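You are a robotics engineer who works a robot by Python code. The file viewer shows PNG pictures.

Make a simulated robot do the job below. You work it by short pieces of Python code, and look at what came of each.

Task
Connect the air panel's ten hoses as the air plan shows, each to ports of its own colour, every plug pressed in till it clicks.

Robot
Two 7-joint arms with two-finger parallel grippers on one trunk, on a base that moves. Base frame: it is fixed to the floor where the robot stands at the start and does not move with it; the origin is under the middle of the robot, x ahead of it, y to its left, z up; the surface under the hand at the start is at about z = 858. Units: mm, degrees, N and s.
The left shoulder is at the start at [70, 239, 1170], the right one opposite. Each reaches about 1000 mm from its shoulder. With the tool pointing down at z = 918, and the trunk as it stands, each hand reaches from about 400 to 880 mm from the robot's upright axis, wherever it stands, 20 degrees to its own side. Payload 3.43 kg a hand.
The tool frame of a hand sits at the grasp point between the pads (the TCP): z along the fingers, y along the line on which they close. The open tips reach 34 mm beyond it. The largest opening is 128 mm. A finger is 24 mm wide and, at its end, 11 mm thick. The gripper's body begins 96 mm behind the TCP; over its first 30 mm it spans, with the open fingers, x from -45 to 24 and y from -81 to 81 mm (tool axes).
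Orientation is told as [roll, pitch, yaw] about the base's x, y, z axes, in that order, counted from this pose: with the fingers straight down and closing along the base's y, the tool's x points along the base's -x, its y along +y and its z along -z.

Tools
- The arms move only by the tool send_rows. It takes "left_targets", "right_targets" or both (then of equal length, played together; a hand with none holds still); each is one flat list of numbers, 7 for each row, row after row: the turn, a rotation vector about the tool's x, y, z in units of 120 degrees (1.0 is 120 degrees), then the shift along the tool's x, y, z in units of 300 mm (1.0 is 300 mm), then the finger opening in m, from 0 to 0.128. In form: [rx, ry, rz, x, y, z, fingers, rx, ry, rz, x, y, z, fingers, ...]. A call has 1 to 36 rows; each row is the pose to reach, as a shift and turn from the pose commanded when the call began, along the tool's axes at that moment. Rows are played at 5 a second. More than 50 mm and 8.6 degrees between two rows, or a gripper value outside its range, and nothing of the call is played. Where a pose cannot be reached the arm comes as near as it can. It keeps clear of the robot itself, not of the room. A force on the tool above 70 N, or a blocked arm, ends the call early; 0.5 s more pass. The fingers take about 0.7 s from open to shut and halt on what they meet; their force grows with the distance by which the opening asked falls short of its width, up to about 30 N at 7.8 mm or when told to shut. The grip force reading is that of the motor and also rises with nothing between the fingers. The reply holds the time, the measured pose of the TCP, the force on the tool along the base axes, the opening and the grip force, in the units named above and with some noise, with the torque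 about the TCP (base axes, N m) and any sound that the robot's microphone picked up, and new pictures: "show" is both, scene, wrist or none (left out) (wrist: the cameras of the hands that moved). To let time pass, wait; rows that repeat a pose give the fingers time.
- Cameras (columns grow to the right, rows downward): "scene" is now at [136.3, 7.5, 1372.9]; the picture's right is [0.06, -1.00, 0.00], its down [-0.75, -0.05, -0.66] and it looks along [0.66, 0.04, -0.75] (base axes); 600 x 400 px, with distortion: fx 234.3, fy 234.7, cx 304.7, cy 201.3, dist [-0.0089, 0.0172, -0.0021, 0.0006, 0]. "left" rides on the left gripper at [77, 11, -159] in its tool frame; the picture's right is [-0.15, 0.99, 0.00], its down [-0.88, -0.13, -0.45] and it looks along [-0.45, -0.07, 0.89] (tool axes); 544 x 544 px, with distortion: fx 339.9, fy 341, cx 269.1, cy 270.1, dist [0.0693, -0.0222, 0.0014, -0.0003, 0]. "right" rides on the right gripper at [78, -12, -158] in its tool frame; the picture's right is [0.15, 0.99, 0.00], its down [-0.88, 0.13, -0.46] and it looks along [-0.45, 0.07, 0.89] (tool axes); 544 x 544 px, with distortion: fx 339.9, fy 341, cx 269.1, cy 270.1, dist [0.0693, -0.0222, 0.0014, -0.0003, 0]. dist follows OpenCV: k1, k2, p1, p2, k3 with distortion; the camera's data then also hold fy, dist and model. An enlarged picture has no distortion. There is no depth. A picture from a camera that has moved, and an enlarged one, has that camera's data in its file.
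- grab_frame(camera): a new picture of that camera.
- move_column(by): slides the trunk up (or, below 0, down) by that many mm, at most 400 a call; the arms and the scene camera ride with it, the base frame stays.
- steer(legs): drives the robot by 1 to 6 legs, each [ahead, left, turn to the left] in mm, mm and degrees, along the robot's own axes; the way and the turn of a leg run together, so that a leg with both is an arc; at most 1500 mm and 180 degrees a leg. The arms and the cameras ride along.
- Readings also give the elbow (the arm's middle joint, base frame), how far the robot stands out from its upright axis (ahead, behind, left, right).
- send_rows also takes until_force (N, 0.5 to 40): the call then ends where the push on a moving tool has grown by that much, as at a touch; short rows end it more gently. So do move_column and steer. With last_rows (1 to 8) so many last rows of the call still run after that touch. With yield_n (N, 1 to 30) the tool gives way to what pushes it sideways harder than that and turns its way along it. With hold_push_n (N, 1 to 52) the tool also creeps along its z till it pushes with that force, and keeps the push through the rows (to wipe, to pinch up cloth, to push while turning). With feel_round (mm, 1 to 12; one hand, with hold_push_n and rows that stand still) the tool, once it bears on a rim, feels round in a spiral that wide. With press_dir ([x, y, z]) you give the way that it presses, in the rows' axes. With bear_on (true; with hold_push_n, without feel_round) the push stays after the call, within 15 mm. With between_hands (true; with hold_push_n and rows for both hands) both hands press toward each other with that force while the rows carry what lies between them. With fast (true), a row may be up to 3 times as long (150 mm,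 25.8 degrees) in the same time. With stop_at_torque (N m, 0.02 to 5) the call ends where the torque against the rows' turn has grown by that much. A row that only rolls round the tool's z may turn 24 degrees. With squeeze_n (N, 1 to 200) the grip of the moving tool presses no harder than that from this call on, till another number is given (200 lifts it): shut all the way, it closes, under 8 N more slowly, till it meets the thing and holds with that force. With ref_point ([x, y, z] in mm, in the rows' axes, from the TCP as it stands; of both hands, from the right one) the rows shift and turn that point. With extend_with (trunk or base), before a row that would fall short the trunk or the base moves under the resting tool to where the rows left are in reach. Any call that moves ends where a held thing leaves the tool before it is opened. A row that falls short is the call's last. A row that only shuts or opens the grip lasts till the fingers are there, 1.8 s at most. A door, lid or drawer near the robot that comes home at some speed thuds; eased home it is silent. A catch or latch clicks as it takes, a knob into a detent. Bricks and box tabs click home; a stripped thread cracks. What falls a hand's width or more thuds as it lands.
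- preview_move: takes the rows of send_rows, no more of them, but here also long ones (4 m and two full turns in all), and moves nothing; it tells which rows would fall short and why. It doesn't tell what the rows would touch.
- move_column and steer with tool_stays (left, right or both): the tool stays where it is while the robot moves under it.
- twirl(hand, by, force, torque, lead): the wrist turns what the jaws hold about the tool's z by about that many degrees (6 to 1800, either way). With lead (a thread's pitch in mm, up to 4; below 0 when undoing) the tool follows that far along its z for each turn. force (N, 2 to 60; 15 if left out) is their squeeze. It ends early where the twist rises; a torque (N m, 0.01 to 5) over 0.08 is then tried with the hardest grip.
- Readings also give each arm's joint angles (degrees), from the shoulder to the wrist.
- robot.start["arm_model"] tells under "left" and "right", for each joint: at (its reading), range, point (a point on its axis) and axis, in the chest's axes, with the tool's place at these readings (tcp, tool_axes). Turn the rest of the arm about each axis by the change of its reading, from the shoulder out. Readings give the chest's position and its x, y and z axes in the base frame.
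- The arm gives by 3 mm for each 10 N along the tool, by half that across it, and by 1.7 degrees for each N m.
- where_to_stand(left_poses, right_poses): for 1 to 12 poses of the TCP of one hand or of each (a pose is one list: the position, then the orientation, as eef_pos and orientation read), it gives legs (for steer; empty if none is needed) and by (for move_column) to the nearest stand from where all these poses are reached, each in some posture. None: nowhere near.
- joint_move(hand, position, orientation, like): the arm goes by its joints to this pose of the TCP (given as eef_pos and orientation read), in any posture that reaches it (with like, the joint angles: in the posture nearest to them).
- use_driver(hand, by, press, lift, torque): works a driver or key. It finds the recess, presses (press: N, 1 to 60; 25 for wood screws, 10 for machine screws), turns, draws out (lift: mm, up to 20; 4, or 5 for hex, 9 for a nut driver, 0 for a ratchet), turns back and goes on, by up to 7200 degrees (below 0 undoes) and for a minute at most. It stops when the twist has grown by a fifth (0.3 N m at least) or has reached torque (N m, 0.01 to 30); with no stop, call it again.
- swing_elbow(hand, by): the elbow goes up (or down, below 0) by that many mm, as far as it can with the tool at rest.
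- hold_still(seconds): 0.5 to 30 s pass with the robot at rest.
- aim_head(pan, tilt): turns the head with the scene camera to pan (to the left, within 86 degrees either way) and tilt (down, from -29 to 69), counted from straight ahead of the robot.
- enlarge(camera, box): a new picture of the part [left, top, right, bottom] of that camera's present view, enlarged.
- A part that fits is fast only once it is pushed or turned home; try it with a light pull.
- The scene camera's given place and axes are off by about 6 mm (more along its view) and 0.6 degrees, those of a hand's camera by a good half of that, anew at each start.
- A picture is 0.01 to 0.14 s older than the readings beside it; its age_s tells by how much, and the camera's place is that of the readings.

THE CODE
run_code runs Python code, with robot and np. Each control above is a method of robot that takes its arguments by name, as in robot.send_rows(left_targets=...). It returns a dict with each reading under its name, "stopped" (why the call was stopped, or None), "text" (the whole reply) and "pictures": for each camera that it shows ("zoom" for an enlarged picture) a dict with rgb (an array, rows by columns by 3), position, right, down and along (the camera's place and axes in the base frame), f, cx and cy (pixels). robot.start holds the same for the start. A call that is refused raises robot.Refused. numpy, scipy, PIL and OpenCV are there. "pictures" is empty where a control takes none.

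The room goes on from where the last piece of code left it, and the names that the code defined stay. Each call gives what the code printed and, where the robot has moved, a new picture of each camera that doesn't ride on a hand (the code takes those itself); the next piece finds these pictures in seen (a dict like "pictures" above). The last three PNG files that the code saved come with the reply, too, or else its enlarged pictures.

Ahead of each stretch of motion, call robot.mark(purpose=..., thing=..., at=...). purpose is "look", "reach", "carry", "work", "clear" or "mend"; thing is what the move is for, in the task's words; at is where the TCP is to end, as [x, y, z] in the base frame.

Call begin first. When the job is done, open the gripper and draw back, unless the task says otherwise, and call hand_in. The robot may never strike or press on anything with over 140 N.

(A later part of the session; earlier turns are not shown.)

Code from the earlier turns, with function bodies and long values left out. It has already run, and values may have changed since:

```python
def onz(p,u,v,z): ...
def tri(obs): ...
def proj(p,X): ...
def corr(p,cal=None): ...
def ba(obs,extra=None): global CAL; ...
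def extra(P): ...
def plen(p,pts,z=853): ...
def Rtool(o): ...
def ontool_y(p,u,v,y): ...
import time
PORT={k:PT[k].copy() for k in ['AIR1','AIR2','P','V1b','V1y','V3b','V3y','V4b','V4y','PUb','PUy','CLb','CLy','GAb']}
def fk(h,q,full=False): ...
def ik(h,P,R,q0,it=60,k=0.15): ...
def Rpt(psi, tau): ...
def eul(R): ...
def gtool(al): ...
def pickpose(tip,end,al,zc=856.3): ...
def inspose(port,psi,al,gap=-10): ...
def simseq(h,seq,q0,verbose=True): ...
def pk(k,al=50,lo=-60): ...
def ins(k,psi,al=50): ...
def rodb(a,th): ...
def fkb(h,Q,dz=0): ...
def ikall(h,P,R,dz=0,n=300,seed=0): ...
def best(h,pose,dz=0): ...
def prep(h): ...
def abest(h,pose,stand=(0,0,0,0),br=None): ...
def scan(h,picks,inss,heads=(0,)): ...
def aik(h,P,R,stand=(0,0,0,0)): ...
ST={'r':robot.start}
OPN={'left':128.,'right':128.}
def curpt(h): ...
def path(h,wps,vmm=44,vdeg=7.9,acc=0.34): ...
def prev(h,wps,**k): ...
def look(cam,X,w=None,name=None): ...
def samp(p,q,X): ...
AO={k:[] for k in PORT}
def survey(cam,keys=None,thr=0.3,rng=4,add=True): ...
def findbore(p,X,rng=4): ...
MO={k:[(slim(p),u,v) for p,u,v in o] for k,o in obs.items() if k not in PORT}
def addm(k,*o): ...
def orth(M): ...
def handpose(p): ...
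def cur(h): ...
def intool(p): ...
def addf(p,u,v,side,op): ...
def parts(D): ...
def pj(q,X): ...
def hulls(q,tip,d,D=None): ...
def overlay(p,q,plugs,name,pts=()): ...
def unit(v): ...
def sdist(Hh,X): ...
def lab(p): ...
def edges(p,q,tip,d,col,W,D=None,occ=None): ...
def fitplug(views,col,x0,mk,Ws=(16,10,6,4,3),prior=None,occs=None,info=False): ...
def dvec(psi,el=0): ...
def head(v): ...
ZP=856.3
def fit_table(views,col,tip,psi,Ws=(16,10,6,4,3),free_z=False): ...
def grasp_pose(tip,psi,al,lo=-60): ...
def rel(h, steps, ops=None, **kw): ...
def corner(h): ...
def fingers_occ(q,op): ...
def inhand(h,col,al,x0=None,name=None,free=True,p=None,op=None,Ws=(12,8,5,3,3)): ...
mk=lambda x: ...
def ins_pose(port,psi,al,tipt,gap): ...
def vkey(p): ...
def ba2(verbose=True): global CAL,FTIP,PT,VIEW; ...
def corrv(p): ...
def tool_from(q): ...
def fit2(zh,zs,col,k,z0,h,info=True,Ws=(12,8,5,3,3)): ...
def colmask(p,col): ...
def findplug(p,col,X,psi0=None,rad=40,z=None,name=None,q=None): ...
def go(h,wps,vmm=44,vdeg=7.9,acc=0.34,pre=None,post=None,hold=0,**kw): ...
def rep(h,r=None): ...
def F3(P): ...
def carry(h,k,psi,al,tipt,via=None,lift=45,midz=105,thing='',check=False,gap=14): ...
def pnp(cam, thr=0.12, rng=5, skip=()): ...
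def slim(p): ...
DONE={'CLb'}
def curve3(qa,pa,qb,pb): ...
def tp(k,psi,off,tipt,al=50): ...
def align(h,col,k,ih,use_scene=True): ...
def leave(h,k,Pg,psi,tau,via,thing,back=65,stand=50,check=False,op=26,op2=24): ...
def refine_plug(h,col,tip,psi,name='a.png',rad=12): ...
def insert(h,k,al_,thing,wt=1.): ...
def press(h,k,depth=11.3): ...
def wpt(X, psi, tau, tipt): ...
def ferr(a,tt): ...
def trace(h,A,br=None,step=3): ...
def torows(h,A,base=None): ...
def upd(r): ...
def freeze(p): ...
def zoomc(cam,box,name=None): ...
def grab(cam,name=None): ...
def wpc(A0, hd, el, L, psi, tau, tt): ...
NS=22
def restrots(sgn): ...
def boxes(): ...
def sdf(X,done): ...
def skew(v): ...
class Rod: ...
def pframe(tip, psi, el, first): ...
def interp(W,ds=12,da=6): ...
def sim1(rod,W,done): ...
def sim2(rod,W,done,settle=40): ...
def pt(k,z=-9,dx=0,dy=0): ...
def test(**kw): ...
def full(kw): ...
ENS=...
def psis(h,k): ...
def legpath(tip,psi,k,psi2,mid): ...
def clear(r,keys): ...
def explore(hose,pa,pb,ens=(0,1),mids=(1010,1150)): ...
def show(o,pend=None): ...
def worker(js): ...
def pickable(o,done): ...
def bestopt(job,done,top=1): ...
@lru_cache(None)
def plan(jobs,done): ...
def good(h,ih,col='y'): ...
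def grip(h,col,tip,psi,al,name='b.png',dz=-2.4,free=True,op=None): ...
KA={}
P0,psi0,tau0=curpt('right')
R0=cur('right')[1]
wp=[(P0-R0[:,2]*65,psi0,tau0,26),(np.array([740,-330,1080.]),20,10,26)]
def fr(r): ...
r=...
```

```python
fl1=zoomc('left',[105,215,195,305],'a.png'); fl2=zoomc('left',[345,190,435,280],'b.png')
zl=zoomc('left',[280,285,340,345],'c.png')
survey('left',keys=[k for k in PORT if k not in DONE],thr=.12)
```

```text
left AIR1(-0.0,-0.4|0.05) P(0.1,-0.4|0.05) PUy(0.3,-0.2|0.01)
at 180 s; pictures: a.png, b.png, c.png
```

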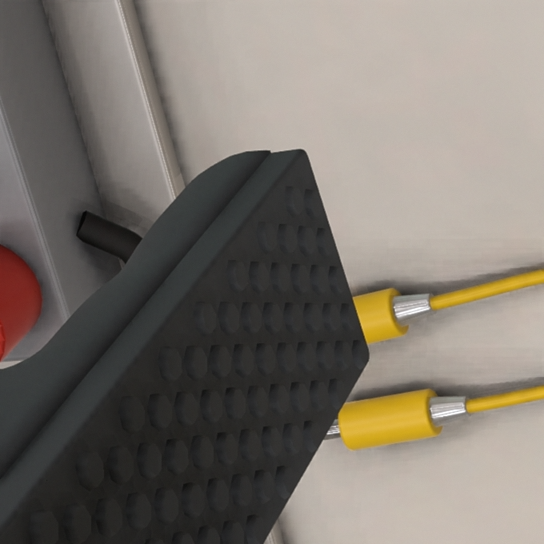

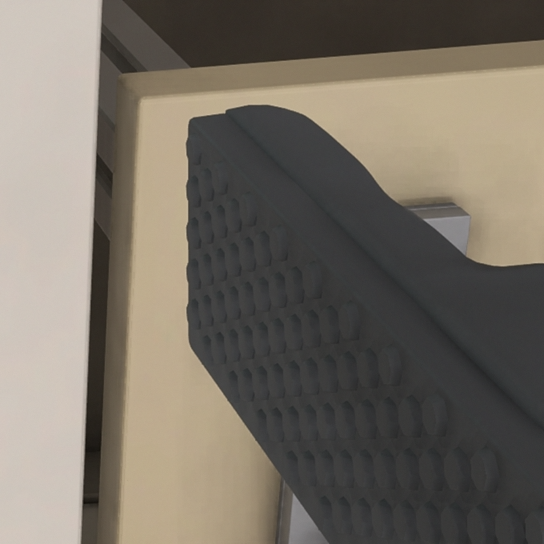

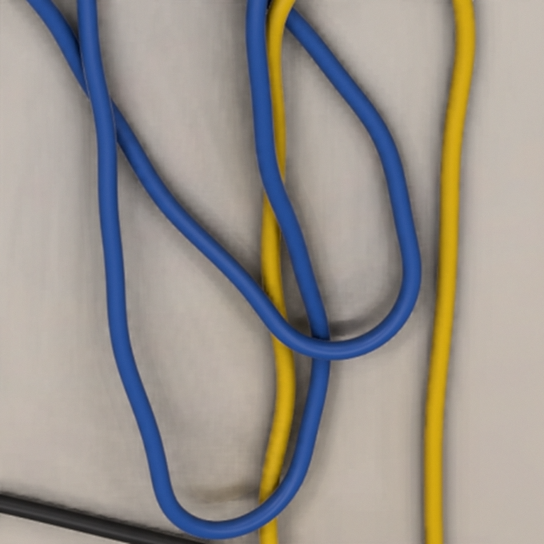

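```python
addf(fl1,304,150,-1,128); addf(fl2,189,118,1,128)
for k in AO:   # keep the adjustment small and drop doubtful views
    AO[k]=[o for o in AO[k] if o[0]['cam']!='scene' or abs(o[0]['position'][0]-136.3)<.2 or o in AO[k][:4]] if False else AO[k]
cnt={}
for k in AO:
    for o in AO[k]: cnt.setdefault(vkey(o[0]),[]).append(k)
keep={v for v,ks in cnt.items() if v[0]=='left' or (v[0]=='right' and len(ks)>=5) }|set([v for v in cnt if v[0]=='scene'][:4])|{vkey(o[0]) for k in MO for o in MO[k]}
for k in AO: AO[k]=[o for o in AO[k] if vkey(o[0]) in keep]
t=time.time(); s=ba2(); print(len(keep),time.time()-t)
zs=zoomc('scene',[125,135,225,201],'a.png')
for X,e in curve3(corr(zl),[(350,90),(390,160),(407,230),(410,290),(385,335),(340,350),(295,340),(260,305),(200,240)],corr(zs),[(103,335),(105,300),(113,265),(132,240),(162,229),(183,235),(192,262),(197,300),(188,350)]): print(X,round(e,1))
print('bB2',onz(corr(zl),285,205,855),onz(corr(zl),312,290,855),'yBl',onz(corr(zl),452,160,851.3),onz(corr(zl),446,290,851.3))
```

```text
cost 46.8 716 ftip [11.5   0.73 34.09]
scene [-2.25  8.47 -6.55 -0.63 -0.09  0.35] +- [0.65 0.61 0.75 0.04 0.05 0.05]
left [ 1.31 -1.87  2.59  0.17  0.08 -0.19] +- [0.39 0.54 0.7  0.09 0.08 0.07]
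right [ 3.88  2.42 -2.83  0.04 -0.36  0.29] +- [0.22 0.4  0.42 0.03 0.05 0.04]
view rms [0.4  0.63 0.47 0.03 0.04 0.04] worst 2.1
{'AIR1': [459.7, 183.6, 905.9], 'V1b': [500.0, 54.0, 900.9], 'V4y': [444.7, -99.0, 900.9], 'EJ': [456.3, -206.9, 897.0], 'CLb': [610.4, -58.3, 902.9], 'GAy': [692.8, -188.5, 902.9], 'LIb': [714.5, 175.9, 902.9]}
19 8.674181938171387
[701.  553.4 785.5] 0.0
[678.4 554.9 850.4] 0.0
[693.2 556.8 853.7] 0.0
[708.  556.4 853.7] 0.1
[720.7 550.9 850.3] 0.0
[728.1 542.1 842.4] 0.7
[717.8 532.4 852. ] 0.3
[690.  525.  878.1] 0.0
[692.5 515.5 849.9] 0.0
bB2 [683. 533. 855.] [704.2 536.7 855. ] yBl [679.5 567.  851.3] [710.6 563.9 851.3]
at 180 s; pictures: a.png
```

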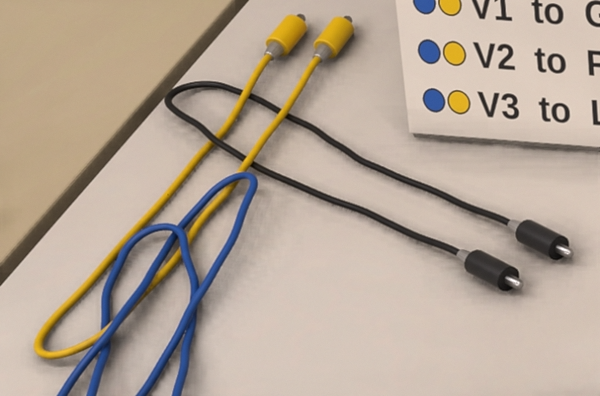

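```python
Pb=np.array([676,553,849.3+34])
wp=[(Pb+[0,0,45],200,0,16)]
r=prev('left',wp)
if 'every row is in reach' in r['text']:
    robot.mark(purpose='reach',thing='blue hose woven into the left pile',at=F3(Pb))
    go('left',wp)
    grab('left','a.png'); zh=look('left',[680,545,852],170,'b.png'); zs=zoomc('scene',[105,135,225,215],'c.png')
```

```text
11 rows: every row is in reach
left t 183.8 pos [677.  554.3 932.4] psi 199.9 tau -0.2 F [-0.4, 0.2, 0.1] open 16.4 grip 0.0 q [-53 129  22  80 122 -61  27]
   err [1.  1.3 4.1]
at 184 s; pictures: scene, a.png, b.png, c.png
```

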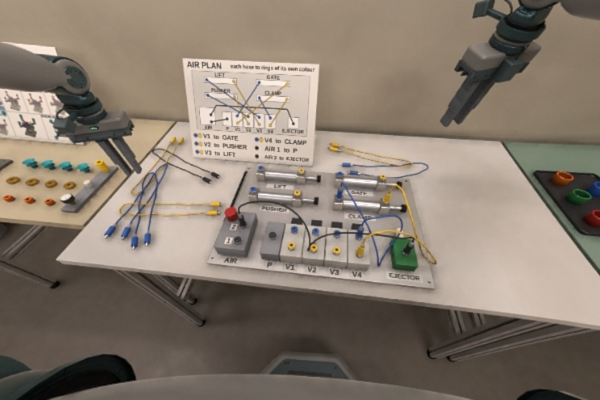

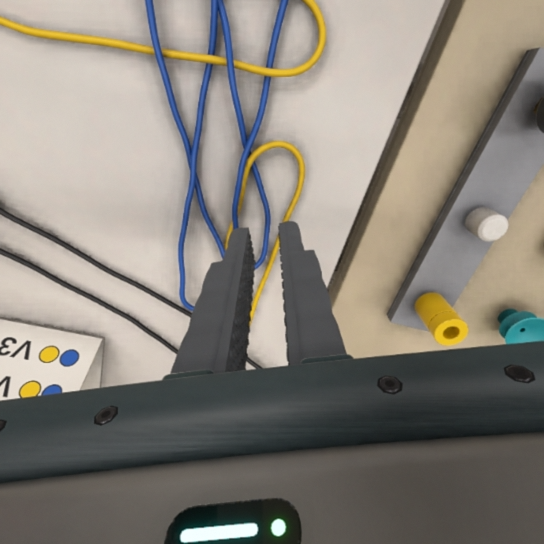

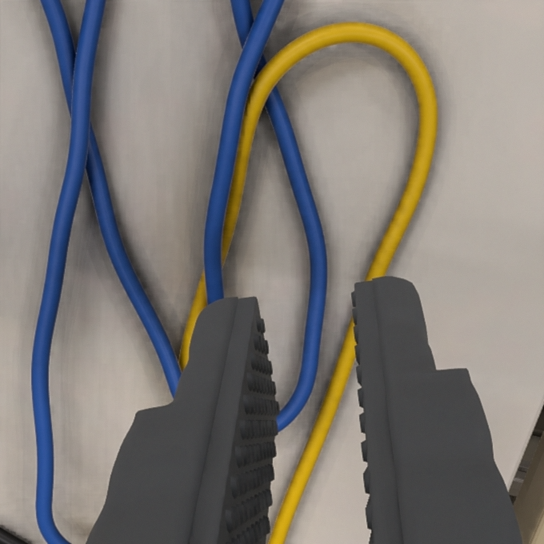

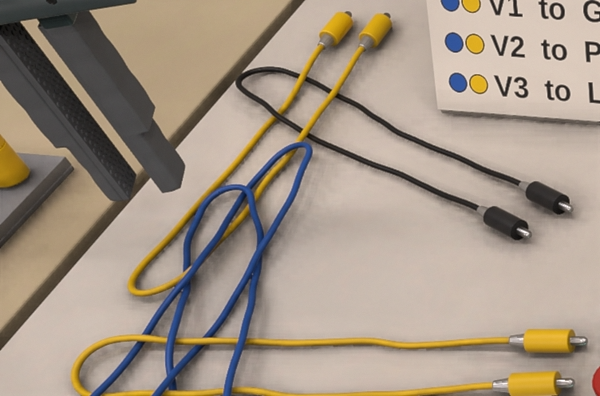

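```python
addf(zh,256,297,-1,16.2); addf(zh,355,283,1,16.2)
q=corr(zh); dz=0.5*(cur('left')[0][2]-ST['r']['left_eef_pos'][2]); print(dz)
bA=np.array([onz(q,u,v,852+dz) for u,v in [(275,105),(291,155),(304,200),(315,240),(319,280),(316,320),(310,370)]])
yl=np.array([onz(q,u,v,851.3+dz) for u,v in [(428,110),(420,170),(398,225),(380,270),(345,365)]])
bb=np.array([onz(q,u,v,853+dz) for u,v in [(252,120),(238,180),(228,230),(215,290)]])
print(bA,yl,bb,sep='\n')
for i in (1,2,3,4):
    dd=unit((bA[i-1]-bA[i+1])*[1,1,0]); n=np.array([-dd[1],dd[0],0]); f=lambda C:[np.interp(a,*zip(*sorted(zip((C-bA[i])@dd,(C-bA[i])@n)))).round(1) for a in (-12,0,12)]
    print(bA[i],round(head(dd)),'own',f(bA),'yBl',f(yl),'inner',f(bb))
```

```text
0.0736393734460421
[[644.1 538.7 852.1]
 [653.6 543.9 852.1]
 [662.6 548.6 852.1]
 [670.9 552.7 852.1]
 [679.9 555.5 852.1]
 [689.4 556.7 852.1]
 [702.  557.9 852.1]]
[[638.6 570.4 851.4]
 [651.2 571.8 851.4]
 [664.  570.  851.4]
 [675.  568.5 851.4]
 [699.4 565.7 851.4]]
[[647.9 534.5 853.1]
 [661.  533.8 853.1]
 [672.3 533.5 853.1]
 [686.6 532.9 853.1]]
[653.6 543.9 852.1] -152 own [np.float64(0.2), np.float64(0.0), np.float64(0.2)] yBl [np.float64(-25.0), np.float64(-30.1), np.float64(-30.4)] inner [np.float64(18.3), np.float64(11.4), np.float64(5.6)]
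[662.6 548.6 852.1] -153 own [np.float64(0.5), np.float64(0.0), np.float64(0.1)] yBl [np.float64(-17.8), np.float64(-26.0), np.float64(-30.3)] inner [np.float64(23.5), np.float64(16.9), np.float64(10.2)]
[670.9 552.7 852.1] -158 own [np.float64(1.4), np.float64(0.0), np.float64(1.0)] yBl [np.float64(-11.9), np.float64(-18.6), np.float64(-25.3)] inner [np.float64(24.2), np.float64(21.0), np.float64(15.7)]
[679.9 555.5 852.1] -168 own [np.float64(1.1), np.float64(0.0), np.float64(1.5)] yBl [np.float64(-9.0), np.float64(-13.1), np.float64(-17.5)] inner [np.float64(23.5), np.float64(23.0), np.float64(19.9)]
at 184 s; pictures: none, as the robot has not moved
```

```python
Pb=np.array([670,552.3,849.3+34.1])
r=go('left',[(Pb+[0,0,14],201,0,9),(Pb+[0,0,5],201,0,9),(Pb+[0,0,-2],201,0,9)],vmm=5,acc=.5,until_force=6)
zh=look('left',[670,552,852],130,'b.png'); print(cur('left')[0][2]-34.1,ST['r']['left_eef_pos'][2]-34.1)
```

```text
left t 186.7 pos [668.8 549.8 888.2] psi 201.0 tau -0.0 F [-1.0, 0.6, 1.9] open 8.9 grip 0.1 q [-57 129  22  82 121 -56  30]
   ["stopped in row 12 (left hand): the force on the tool changed by as much as was asked; the commanded pose now lies on the row's line, as far along as the tool got"]
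   err [-1.2 -2.5  6.8]
854.0749073222954 853.0
at 187 s; pictures: scene, b.png
```

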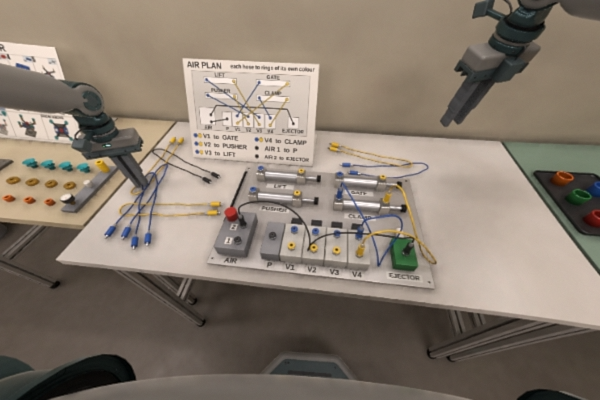

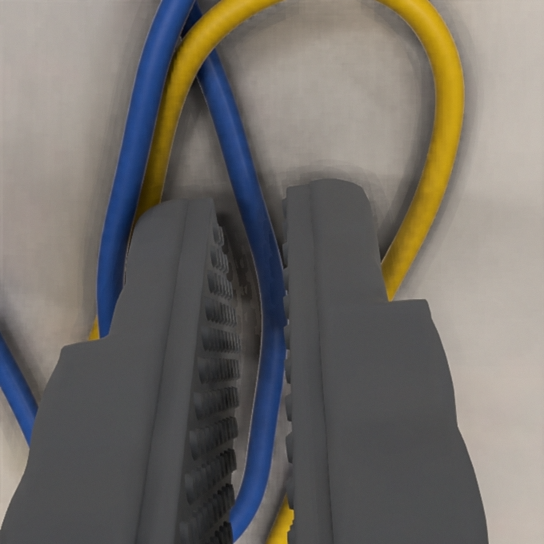

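```python
q=corr(zh); z0=cur('left')[0][2]-34.1-4.3
bA=np.array([onz(q,u,v,z0+2.3) for u,v in [(228,130),(248,185),(265,240),(274,295),(272,350),(263,420)]]); print(bA)
print('yBr',[onz(q,u,v,z0+2.3) for u,v in [(165,130),(150,200)]],'yBl',[onz(q,u,v,z0+2) for u,v in [(420,230),(395,285),(280,530)]])
yb=lambda x:np.interp(x,bA[:,0],bA[:,1])
def cw(C,psi,tau,op): return (np.array(C)-Rpt(psi,tau)@np.array([-12,0,34.1]),psi,tau,op)
print('corner now',corner('left'))
xc=bA[3,0]
wp=[cw((676,yb(676),z0+7),200,14,8.5),cw((675,yb(675),z0+0.5),200,17,8.5),cw((686,yb(686)+.3,z0+0.3),198,12,8.5),cw((687,yb(687)+.8,z0-0.5),196,0,8.5)]
r=go('left',wp,vmm=4,vdeg=5,acc=.5,until_force=8)
zh=look('left',[675,552,852],130,'b.png'); print(cur('left')[0][2]-34.1,ST['r']['left_eef_pos'][2]-34.1)
```

```text
[[650.5 541.1 852.1]
 [657.6 545.5 852.1]
 [665.2 549.6 852.1]
 [673.3 552.8 852.1]
 [682.  554.5 852.1]
 [693.9 555.8 852.1]]
yBr [array([652.4, 532.6, 852.1]), array([662.9, 532.4, 852.1])] yBl [array([658.9, 571. , 851.8]), array([668. , 569.7, 851.8]), array([713. , 562.8, 851.8])]
corner now [680.  554.2 854.2]
left t 189.5 pos [676.  553.9 887.7] psi 196.2 tau 0.3 F [-2.2, -0.7, 6.3] open 9.0 grip 0.8 q [-56 135  13  80 132 -51  18]
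   err [0.6 1.4 4.3]
853.5531819465369 852.4
at 189 s; pictures: scene, b.png
```

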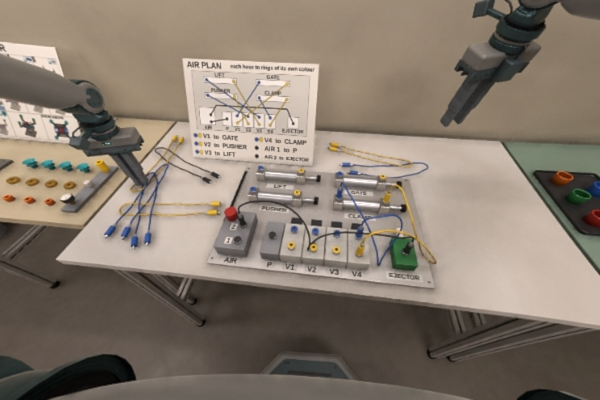

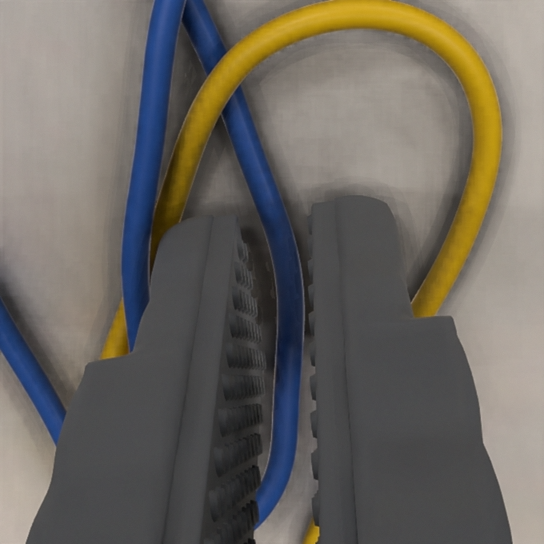

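```python
robot.mark(purpose='mend',thing='yellow loop shifted aside to free the blue hose',at=F3(cur('left')[0]+[12,2,14]))
r=rel('left',[[0,0,.5],[0,0,.5],[0,0,6],[8,1,14],[12,1.5,16]],ops=[19,28,28,24,22])
zh=look('left',[680,552,852],150,'b.png'); zs=zoomc('scene',[105,135,225,215],'c.png')
```

```text
left t 192.2 pos [686.9 553.9 899.6] psi 196.2 tau 0.3 F [-0.1, 0.1, -0.1] open 21.5 grip 0.0 q [-56 135  14  78 133 -53  17]
at 192 s; pictures: scene, b.png, c.png
```

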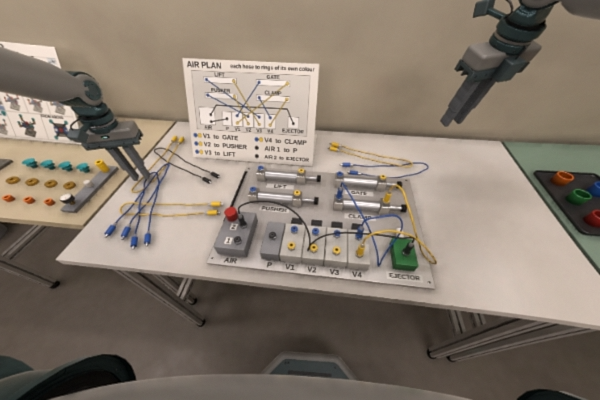

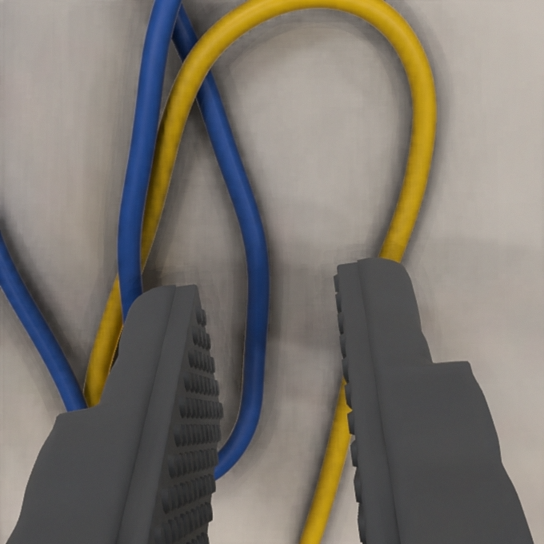

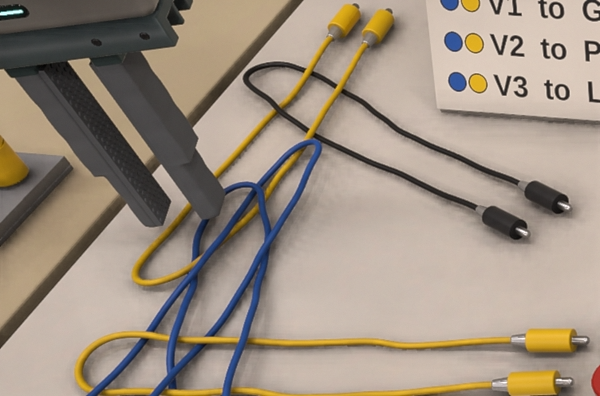

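```python
q=corr(zh); dz=0.5*(cur('left')[0][2]-ST['r']['left_eef_pos'][2])
bA=np.array([onz(q,u,v,852.3+dz) for u,v in [(222,140),(243,200),(256,255),(259,300),(256,350),(251,410)]])
yl=np.array([onz(q,u,v,851.3+dz) for u,v in [(424,120),(415,190),(395,255),(340,430),(315,530)]])
bb=np.array([onz(q,u,v,853+dz) for u,v in [(170,130),(152,210),(135,270),(133,310)]])
print(bA[:,:2].tolist(),yl[:,:2].round(1).tolist(),bb[:,:2].round(1).tolist(),sep='\n')
xc=682.; yb=lambda x:np.interp(x,bA[:,0],bA[:,1]); hd=head([-24,yb(xc-12)-yb(xc+12)])%360; yc=(yb(xc-12)+yb(xc+12))/4+yb(xc)/2
dd=dvec(hd); n=dvec(hd+90); c0=np.array([xc,yc,852])
f=lambda C:[float(np.interp(a,*zip(*sorted(zip((C-c0)@dd,(C-c0)@n)))).round(1)) for a in (-12,0,12)]
print(hd,yc,'own',f(bA),'yBl',f(yl),'inner',f(bb))
if min(np.abs(f(yl)+f(bb)))>16.3:
    Pb=np.array([xc,yc,849.3+34.1+dz])
    robot.mark(purpose='reach',thing='blue hose woven into the left pile',at=F3(Pb))
    r=go('left',[(Pb+[0,0,9],hd,0,8),(Pb+[0,0,-2.5],hd,0,8)],vmm=4,acc=.5,until_force=6)
    zh=look('left',[682,552,852],130,'b.png'); print(cur('left')[0][2]-34.1,ST['r']['left_eef_pos'][2]-34.1)
```

```text
[[658.2688145887013, 540.6552045205888], [667.734080603071, 545.2978813243699], [676.9370467086094, 548.6815335127325], [684.9426144729558, 550.2427866753704], [694.3271367789929, 550.9313575170412], [706.122574411788, 551.542723016478]]
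[[650.7, 572.9], [662.3, 573.6], [673.9, 572.3], [708.3, 568.3], [730.1, 566.9]]
[[657.7, 532.1], [671.4, 530.4], [682.3, 528.5], [689.6, 528.8]]
191.25566377923764 549.0940441090052 own [0.5, -0.6, 0.5] yBl [-19.4, -23.2, -27.1] inner [21.4, 20.9, 17.0]
left t 194.3 pos [682.3 550.4 886.3] psi 191.3 tau 0.0 F [-0.5, -1.3, 1.4] open 9.6 grip 0.0 q [-56 135  15  79 130 -52  15]
   ["stopped in row 7 (left hand): the force on the tool changed by as much as was asked; the commanded pose now lies on the row's line, as far along as the tool got"]
   err [0.3 1.3 5.1]
852.2154424025416 853.6
at 194 s; pictures: scene, b.png
```

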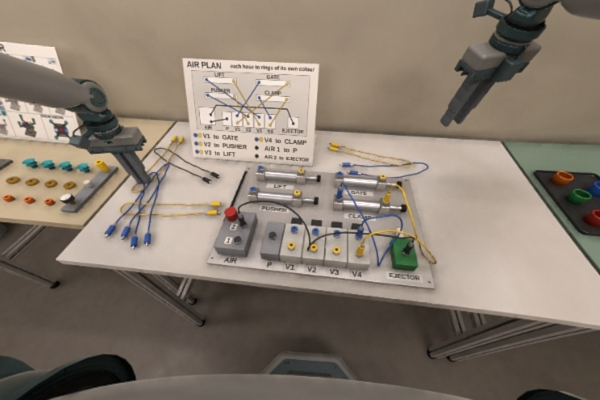

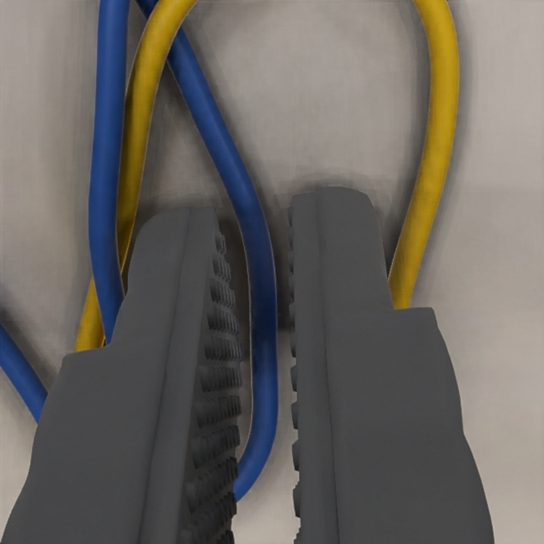

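```python
r=rel('left',[[0,-.5,-1],[0,-.5,-1]],ops=[9,0])
zh=look('left',[682,552,852],130,'b.png')
```

```text
left t 195.0 pos [681.5 550.4 886.3] psi 191.2 tau 0.1 F [-0.7, 1.4, 2.8] open 2.9 grip 30.5 q [-56 135  15  79 130 -52  15]
at 195 s; pictures: scene, b.png
```

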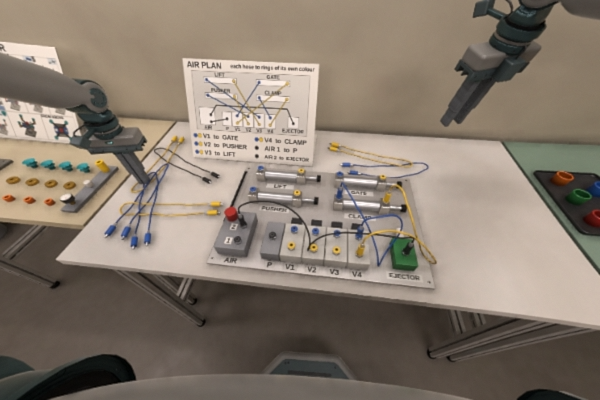

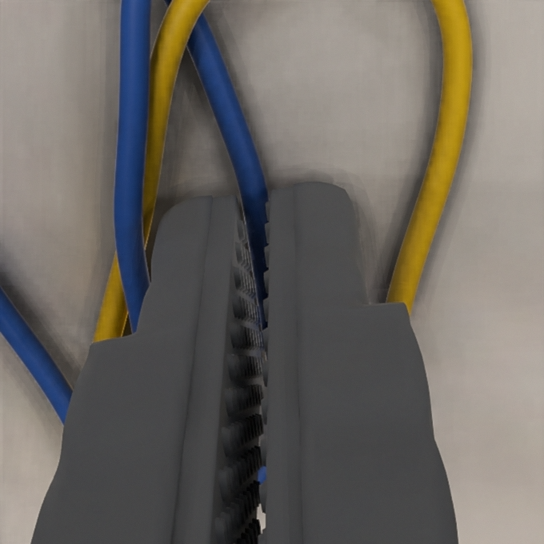

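```python
gp=np.array([0,0,35.])
wp=[wpt((700,555,900),191,-12,gp),wpt((695,552,975),191,-30,gp),wpt((655,537,1045),191,-35,gp)]
r=prev('left',wp); r2=prev('left',wp+[wpt((625,525,1110),191,-35,gp),wpt((620,515,1190),191,-35,gp)])
if 'every row is in reach' in r['text']:
    robot.mark(purpose='work',thing='blue hose drawn out of the woven pile',at=F3(wp[-1][0]))
    go('left',wp,vmm=18)
    zs=zoomc('scene',[40,90,265,260],'c.png'); grab('left','b.png')
```

```text
8 rows: every row is in reach
12 rows: every row is in reach
left t 198.3 pos [ 635.2  530.8 1072.5] psi 190.7 tau -34.9 F [0.6, 0.1, 0.3] open 2.9 grip 30.1 q [-11 131  -9 116  90 -28  53]
   err [-0.1 -2.4 -1.2]
at 198 s; pictures: scene, c.png, b.png
```

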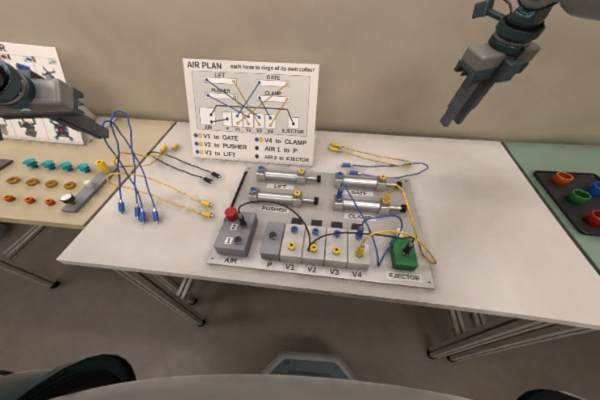

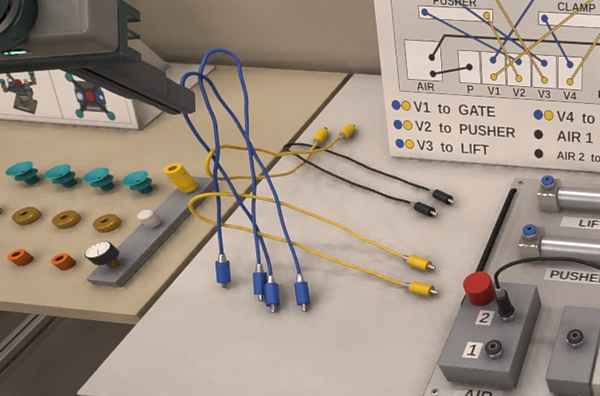

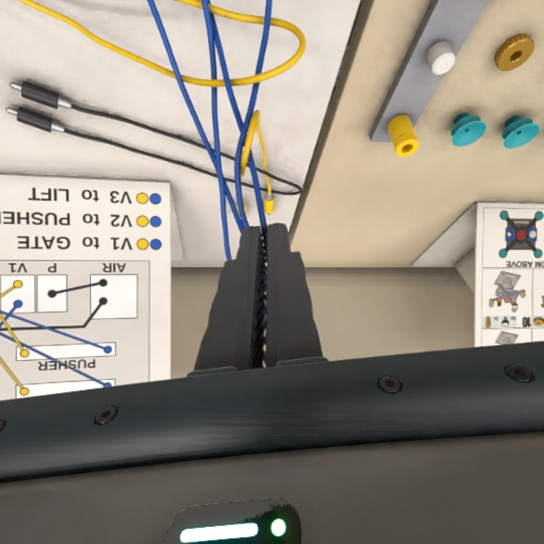

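```python
wp=[wpt((630,515,1095),191,-35,gp),wpt((625,495,1140),191,-35,gp)]
r=prev('left',wp)
if 'every row is in reach' in r['text']:
    go('left',wp,vmm=15)
    zs=zoomc('scene',[30,50,270,260],'c.png'); grab('left','b.png')
```

```text
5 rows: every row is in reach
left t 201.0 pos [ 604.8  491.6 1166.8] psi 191.1 tau -35.2 F [0.2, -0.6, -0.6] open 2.9 grip 29.9 q [  1 131  -1 119  99 -44  49]
   err [-0.5  0.4 -1.9]
at 202 s; pictures: scene, c.png, b.png
```

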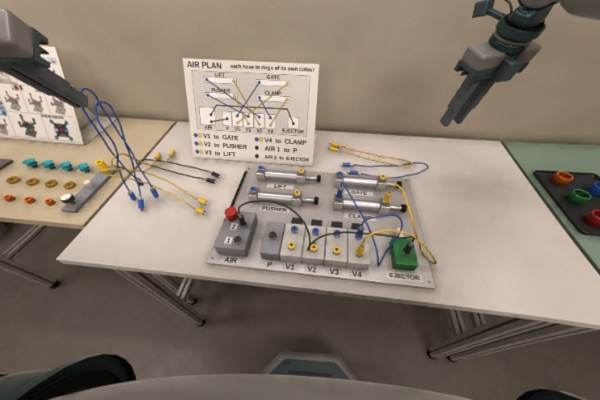

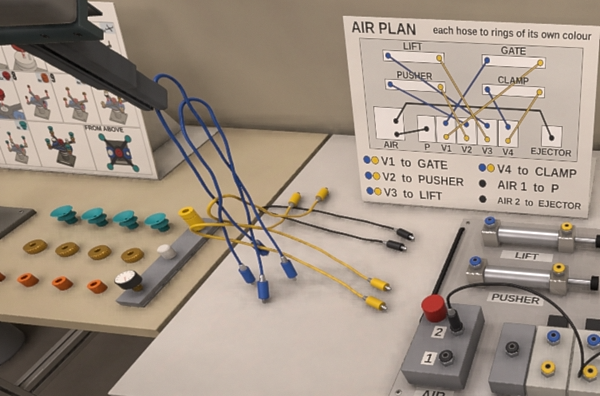

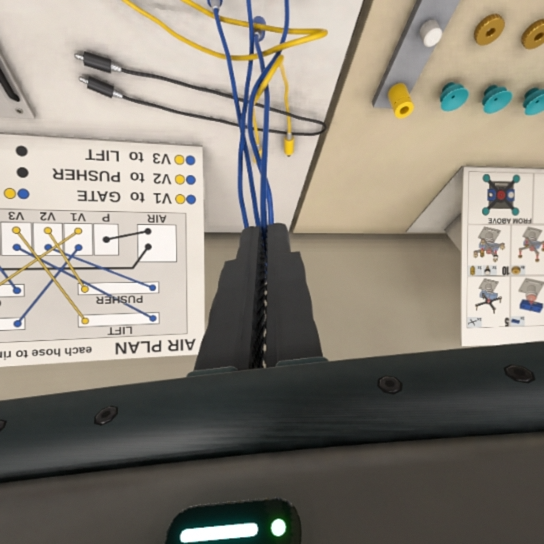

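```python
zs=zoomc('scene',[90,150,190,216],'a.png'); zh=zoomc('left',[170,0,350,180],'b.png'); zs2=zoomc('scene',[60,80,180,200],'c.png')
```

```text
at 202 s; pictures: a.png, b.png, c.png
```

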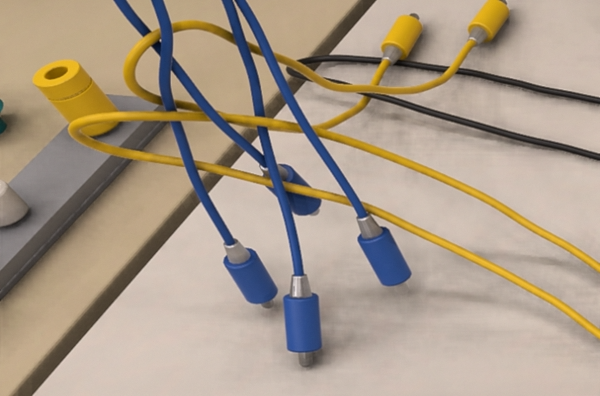

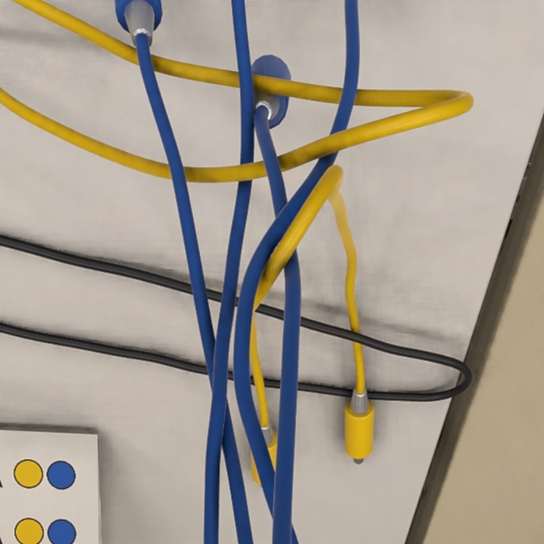

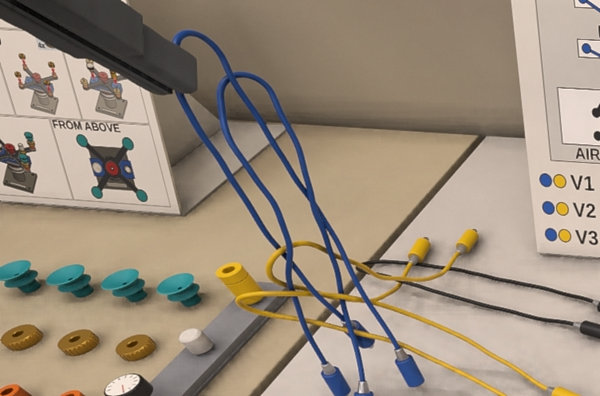

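```python
wp=[wpt((640,497,1170),191,-35,gp),wpt((650,495,1215),191,-35,gp)]
r=prev('left',wp)
if 'every row is in reach' in r['text']:
    go('left',wp,vmm=12)
    zs=zoomc('scene',[50,50,250,230],'c.png'); zh=zoomc('left',[150,0,390,240],'b.png')
```

```text
4 rows: every row is in reach
left t 204.6 pos [ 630.6  494.3 1244.5] psi 191.2 tau -35.1 F [-0.5, -0.3, -1.2] open 3.3 grip 30.8 q [ -1 133   8 108 112 -52  38]
   err [0.3 3.1 0.8]
at 206 s; pictures: scene, c.png, b.png
```

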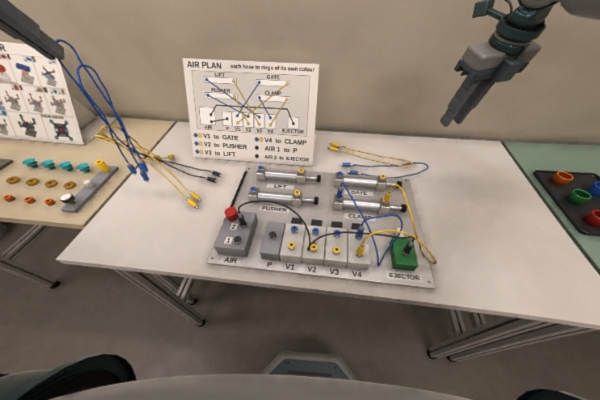

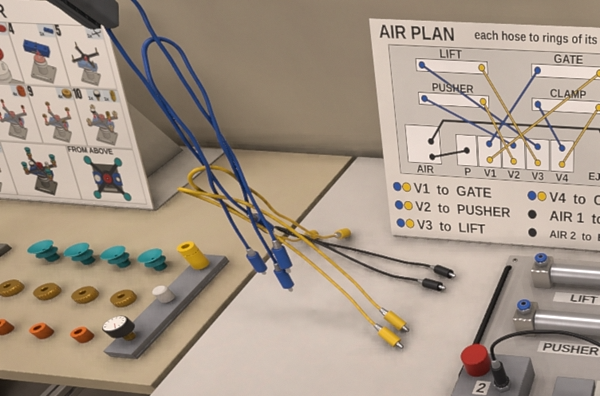

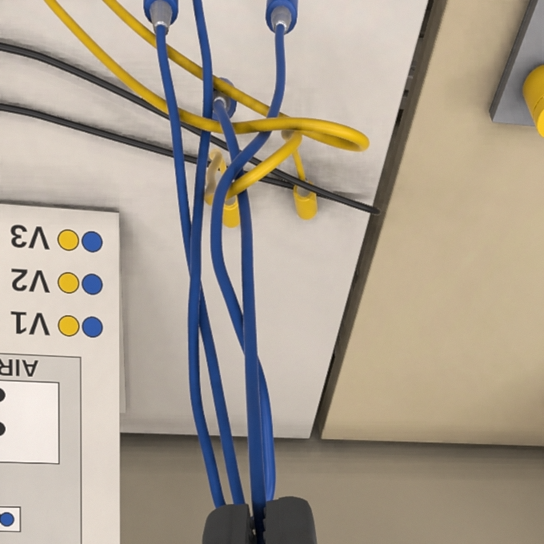

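```python
wp=[wpt((655,480,1265),191,-35,gp),wpt((660,470,1310),191,-35,gp)]
r=prev('left',wp)
if 'every row is in reach' in r['text']:
    go('left',wp,vmm=12)
    zs=zoomc('scene',[40,20,260,230],'c.png'); zh=zoomc('left',[150,0,390,240],'b.png')
```

```text
5 rows: every row is in reach
left t 209.7 pos [ 639.9  462.8 1339.5] psi 190.7 tau -35.0 F [0.3, 0.5, -0.2] open 3.3 grip 30.1 q [ -5 135  22  97 117 -66  35]
   err [-0.4 -3.3  0.8]
at 211 s; pictures: scene, c.png, b.png
```

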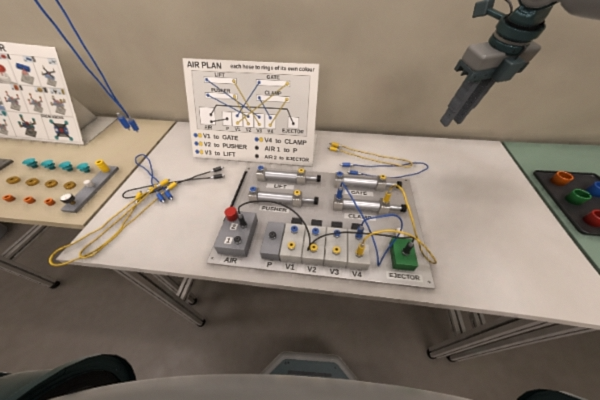

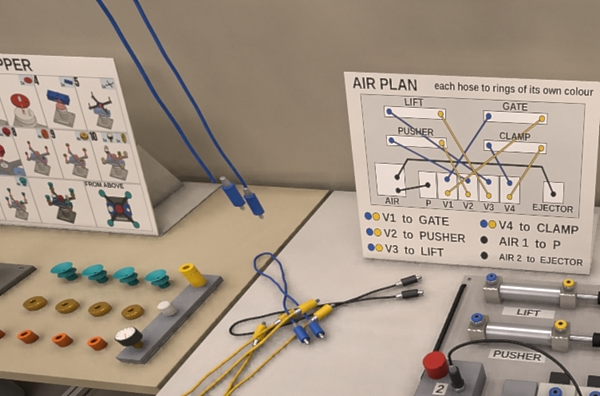

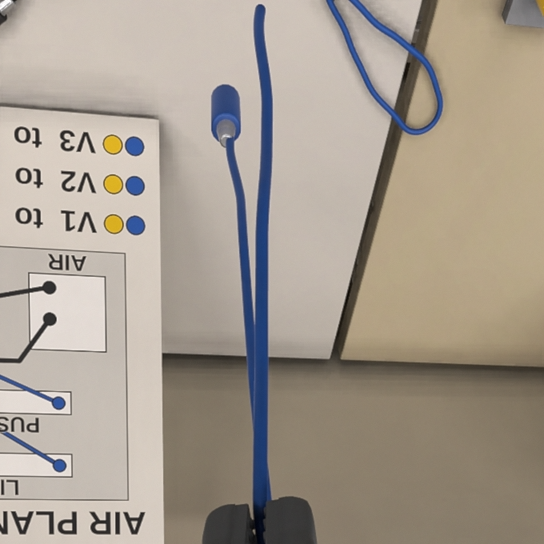

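```python
zs=zoomc('scene',[40,140,240,280],'a.png'); zs2=zoomc('scene',[115,150,215,216],'b.png'); pL=grab('left','c.png')
q=corr(zs)
print([onz(q,u,v,852).round() for u,v in [(100,400),(300,200)]])
```

```text
[array([358., 555., 852.]), array([566., 498., 852.])]
at 214 s; pictures: a.png, b.png, c.png
```

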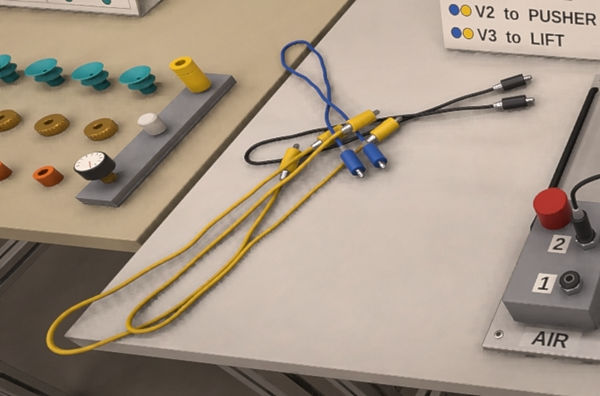

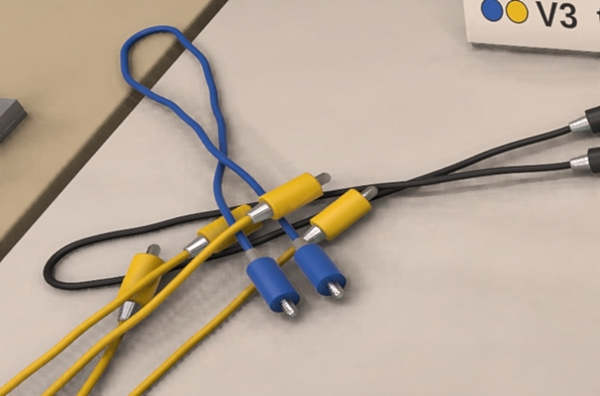

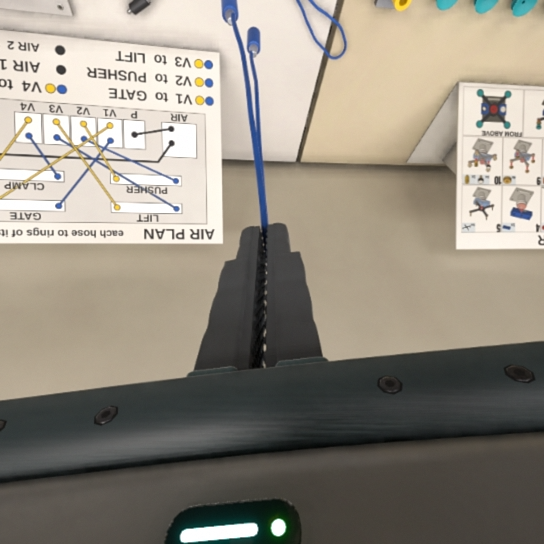

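```python
import inspect
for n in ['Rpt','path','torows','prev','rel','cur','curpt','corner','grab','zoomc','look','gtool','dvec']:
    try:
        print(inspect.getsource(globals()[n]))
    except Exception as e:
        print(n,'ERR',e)
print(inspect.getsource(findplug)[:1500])
p=grab('scene','a.png'); 
z=zoomc('scene',[60,90,300,250],'b.png')
pl=grab('left','c.png')
```

```text
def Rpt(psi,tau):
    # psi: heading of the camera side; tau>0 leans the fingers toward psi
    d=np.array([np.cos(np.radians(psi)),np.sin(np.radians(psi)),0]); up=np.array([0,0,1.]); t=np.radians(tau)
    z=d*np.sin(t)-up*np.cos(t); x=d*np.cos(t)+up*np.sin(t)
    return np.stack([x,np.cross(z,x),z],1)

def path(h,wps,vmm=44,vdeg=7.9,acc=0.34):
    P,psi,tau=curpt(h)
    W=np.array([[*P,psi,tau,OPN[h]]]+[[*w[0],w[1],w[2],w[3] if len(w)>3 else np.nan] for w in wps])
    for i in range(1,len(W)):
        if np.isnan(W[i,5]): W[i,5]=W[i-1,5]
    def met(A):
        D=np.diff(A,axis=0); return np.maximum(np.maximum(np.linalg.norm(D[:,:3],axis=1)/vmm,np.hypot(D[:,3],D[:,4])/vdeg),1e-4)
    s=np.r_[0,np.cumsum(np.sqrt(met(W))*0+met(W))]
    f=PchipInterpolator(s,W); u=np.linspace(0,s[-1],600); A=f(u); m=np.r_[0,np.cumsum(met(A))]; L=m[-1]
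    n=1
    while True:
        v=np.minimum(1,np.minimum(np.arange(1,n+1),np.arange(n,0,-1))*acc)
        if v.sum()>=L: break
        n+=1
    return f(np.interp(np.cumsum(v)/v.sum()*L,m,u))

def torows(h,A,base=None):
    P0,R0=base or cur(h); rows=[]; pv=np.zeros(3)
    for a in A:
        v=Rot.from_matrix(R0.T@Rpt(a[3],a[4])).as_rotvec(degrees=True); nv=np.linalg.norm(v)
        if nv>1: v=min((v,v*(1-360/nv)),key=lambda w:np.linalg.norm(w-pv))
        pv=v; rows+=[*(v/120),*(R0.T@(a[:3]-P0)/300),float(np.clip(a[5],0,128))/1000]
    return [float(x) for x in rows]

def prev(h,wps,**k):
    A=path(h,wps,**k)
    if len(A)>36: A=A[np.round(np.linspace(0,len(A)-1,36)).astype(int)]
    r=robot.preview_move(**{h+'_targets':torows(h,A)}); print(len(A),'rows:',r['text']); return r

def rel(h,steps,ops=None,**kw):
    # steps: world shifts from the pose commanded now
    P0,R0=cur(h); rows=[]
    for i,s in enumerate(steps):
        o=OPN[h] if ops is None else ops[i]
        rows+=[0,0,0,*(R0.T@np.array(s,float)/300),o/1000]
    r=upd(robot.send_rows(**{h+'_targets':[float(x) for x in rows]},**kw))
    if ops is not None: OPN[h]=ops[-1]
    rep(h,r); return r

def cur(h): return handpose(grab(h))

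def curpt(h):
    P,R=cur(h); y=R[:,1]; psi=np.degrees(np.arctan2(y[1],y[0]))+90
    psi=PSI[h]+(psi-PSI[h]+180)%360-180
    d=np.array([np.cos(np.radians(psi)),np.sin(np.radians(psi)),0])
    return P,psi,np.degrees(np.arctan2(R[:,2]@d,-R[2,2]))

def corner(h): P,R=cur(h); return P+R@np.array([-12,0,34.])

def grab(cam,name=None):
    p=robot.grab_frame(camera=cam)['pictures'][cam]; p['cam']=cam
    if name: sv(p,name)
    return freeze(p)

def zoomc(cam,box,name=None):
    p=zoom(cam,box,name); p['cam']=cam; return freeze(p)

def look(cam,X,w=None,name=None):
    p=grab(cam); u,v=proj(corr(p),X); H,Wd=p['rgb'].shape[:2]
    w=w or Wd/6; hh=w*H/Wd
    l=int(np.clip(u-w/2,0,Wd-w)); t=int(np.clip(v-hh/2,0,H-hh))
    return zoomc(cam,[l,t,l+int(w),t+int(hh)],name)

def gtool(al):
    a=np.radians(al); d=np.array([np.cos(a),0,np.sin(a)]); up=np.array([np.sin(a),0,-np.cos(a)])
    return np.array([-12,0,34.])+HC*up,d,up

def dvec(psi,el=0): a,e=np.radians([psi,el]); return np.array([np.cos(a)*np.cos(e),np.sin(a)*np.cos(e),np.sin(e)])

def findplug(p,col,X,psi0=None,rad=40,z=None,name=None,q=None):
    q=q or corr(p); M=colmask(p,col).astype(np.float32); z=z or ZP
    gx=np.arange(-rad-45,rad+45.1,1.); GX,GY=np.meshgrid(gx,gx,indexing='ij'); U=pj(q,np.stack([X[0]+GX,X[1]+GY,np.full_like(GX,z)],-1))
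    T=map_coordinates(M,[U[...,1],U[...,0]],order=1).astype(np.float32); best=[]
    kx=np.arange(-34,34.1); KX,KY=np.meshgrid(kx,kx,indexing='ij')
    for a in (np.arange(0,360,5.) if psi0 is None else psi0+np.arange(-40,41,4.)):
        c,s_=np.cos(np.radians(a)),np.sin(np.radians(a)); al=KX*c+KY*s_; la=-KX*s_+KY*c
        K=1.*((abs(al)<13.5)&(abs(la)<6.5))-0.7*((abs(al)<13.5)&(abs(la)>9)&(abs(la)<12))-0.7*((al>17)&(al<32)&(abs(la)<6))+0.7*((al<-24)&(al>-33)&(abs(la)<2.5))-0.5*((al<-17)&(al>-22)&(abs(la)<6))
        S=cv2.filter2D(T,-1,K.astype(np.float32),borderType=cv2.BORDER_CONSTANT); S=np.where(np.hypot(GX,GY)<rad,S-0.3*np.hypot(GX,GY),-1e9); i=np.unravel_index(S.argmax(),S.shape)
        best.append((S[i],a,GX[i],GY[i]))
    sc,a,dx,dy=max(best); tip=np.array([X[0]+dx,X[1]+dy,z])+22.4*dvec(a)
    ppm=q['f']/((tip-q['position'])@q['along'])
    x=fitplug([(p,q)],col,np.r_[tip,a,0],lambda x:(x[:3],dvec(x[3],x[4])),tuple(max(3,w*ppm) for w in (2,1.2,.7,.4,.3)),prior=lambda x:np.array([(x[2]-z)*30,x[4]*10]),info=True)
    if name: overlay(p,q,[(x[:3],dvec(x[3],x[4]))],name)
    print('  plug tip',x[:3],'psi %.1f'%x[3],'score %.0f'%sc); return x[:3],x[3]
at 217 s; pictures: a.png, b.png, c.png
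```

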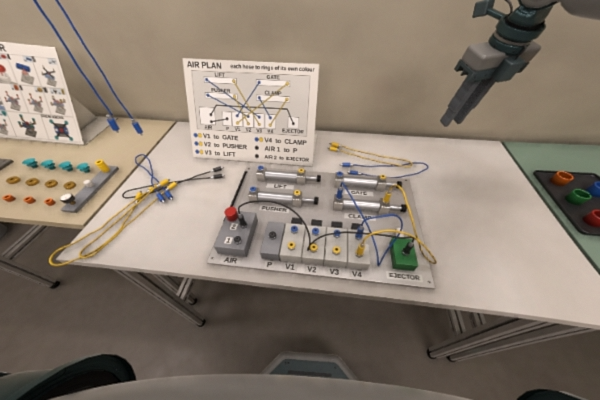

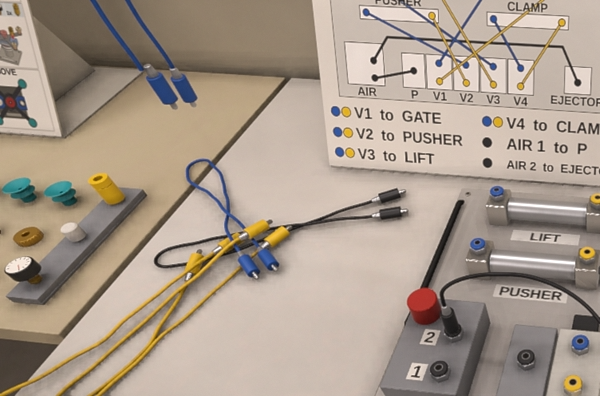

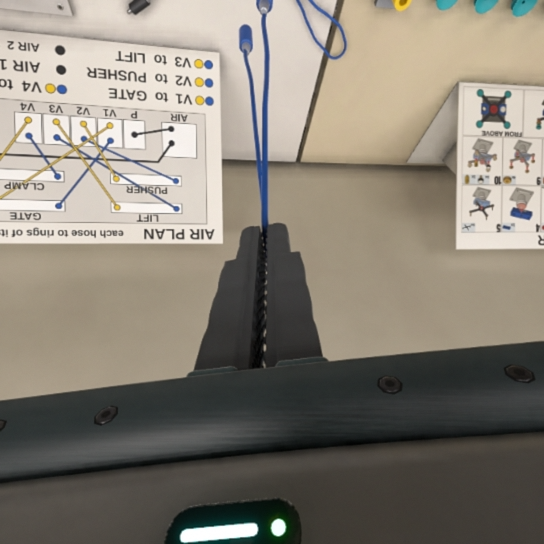

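```python
zs=zoomc('scene',[85,95,160,145],'a.png')
zl=zoomc('left',[210,0,300,90],'b.png')
print(zs['rgb'].shape, zl['rgb'].shape)
print(cur('left'), curpt('left'))
```

```text
(396, 600, 3) (544, 544, 3)
(array([ 639.9,  462.8, 1339.5]), array([[-0.8, -0.2,  0.6],
       [-0.1,  1. ,  0.1],
       [-0.6,  0. , -0.8]])) (array([ 639.9,  462.8, 1339.5]), np.float64(190.70293781617102), np.float64(-34.965827695817225))
at 220 s; pictures: a.png, b.png
```

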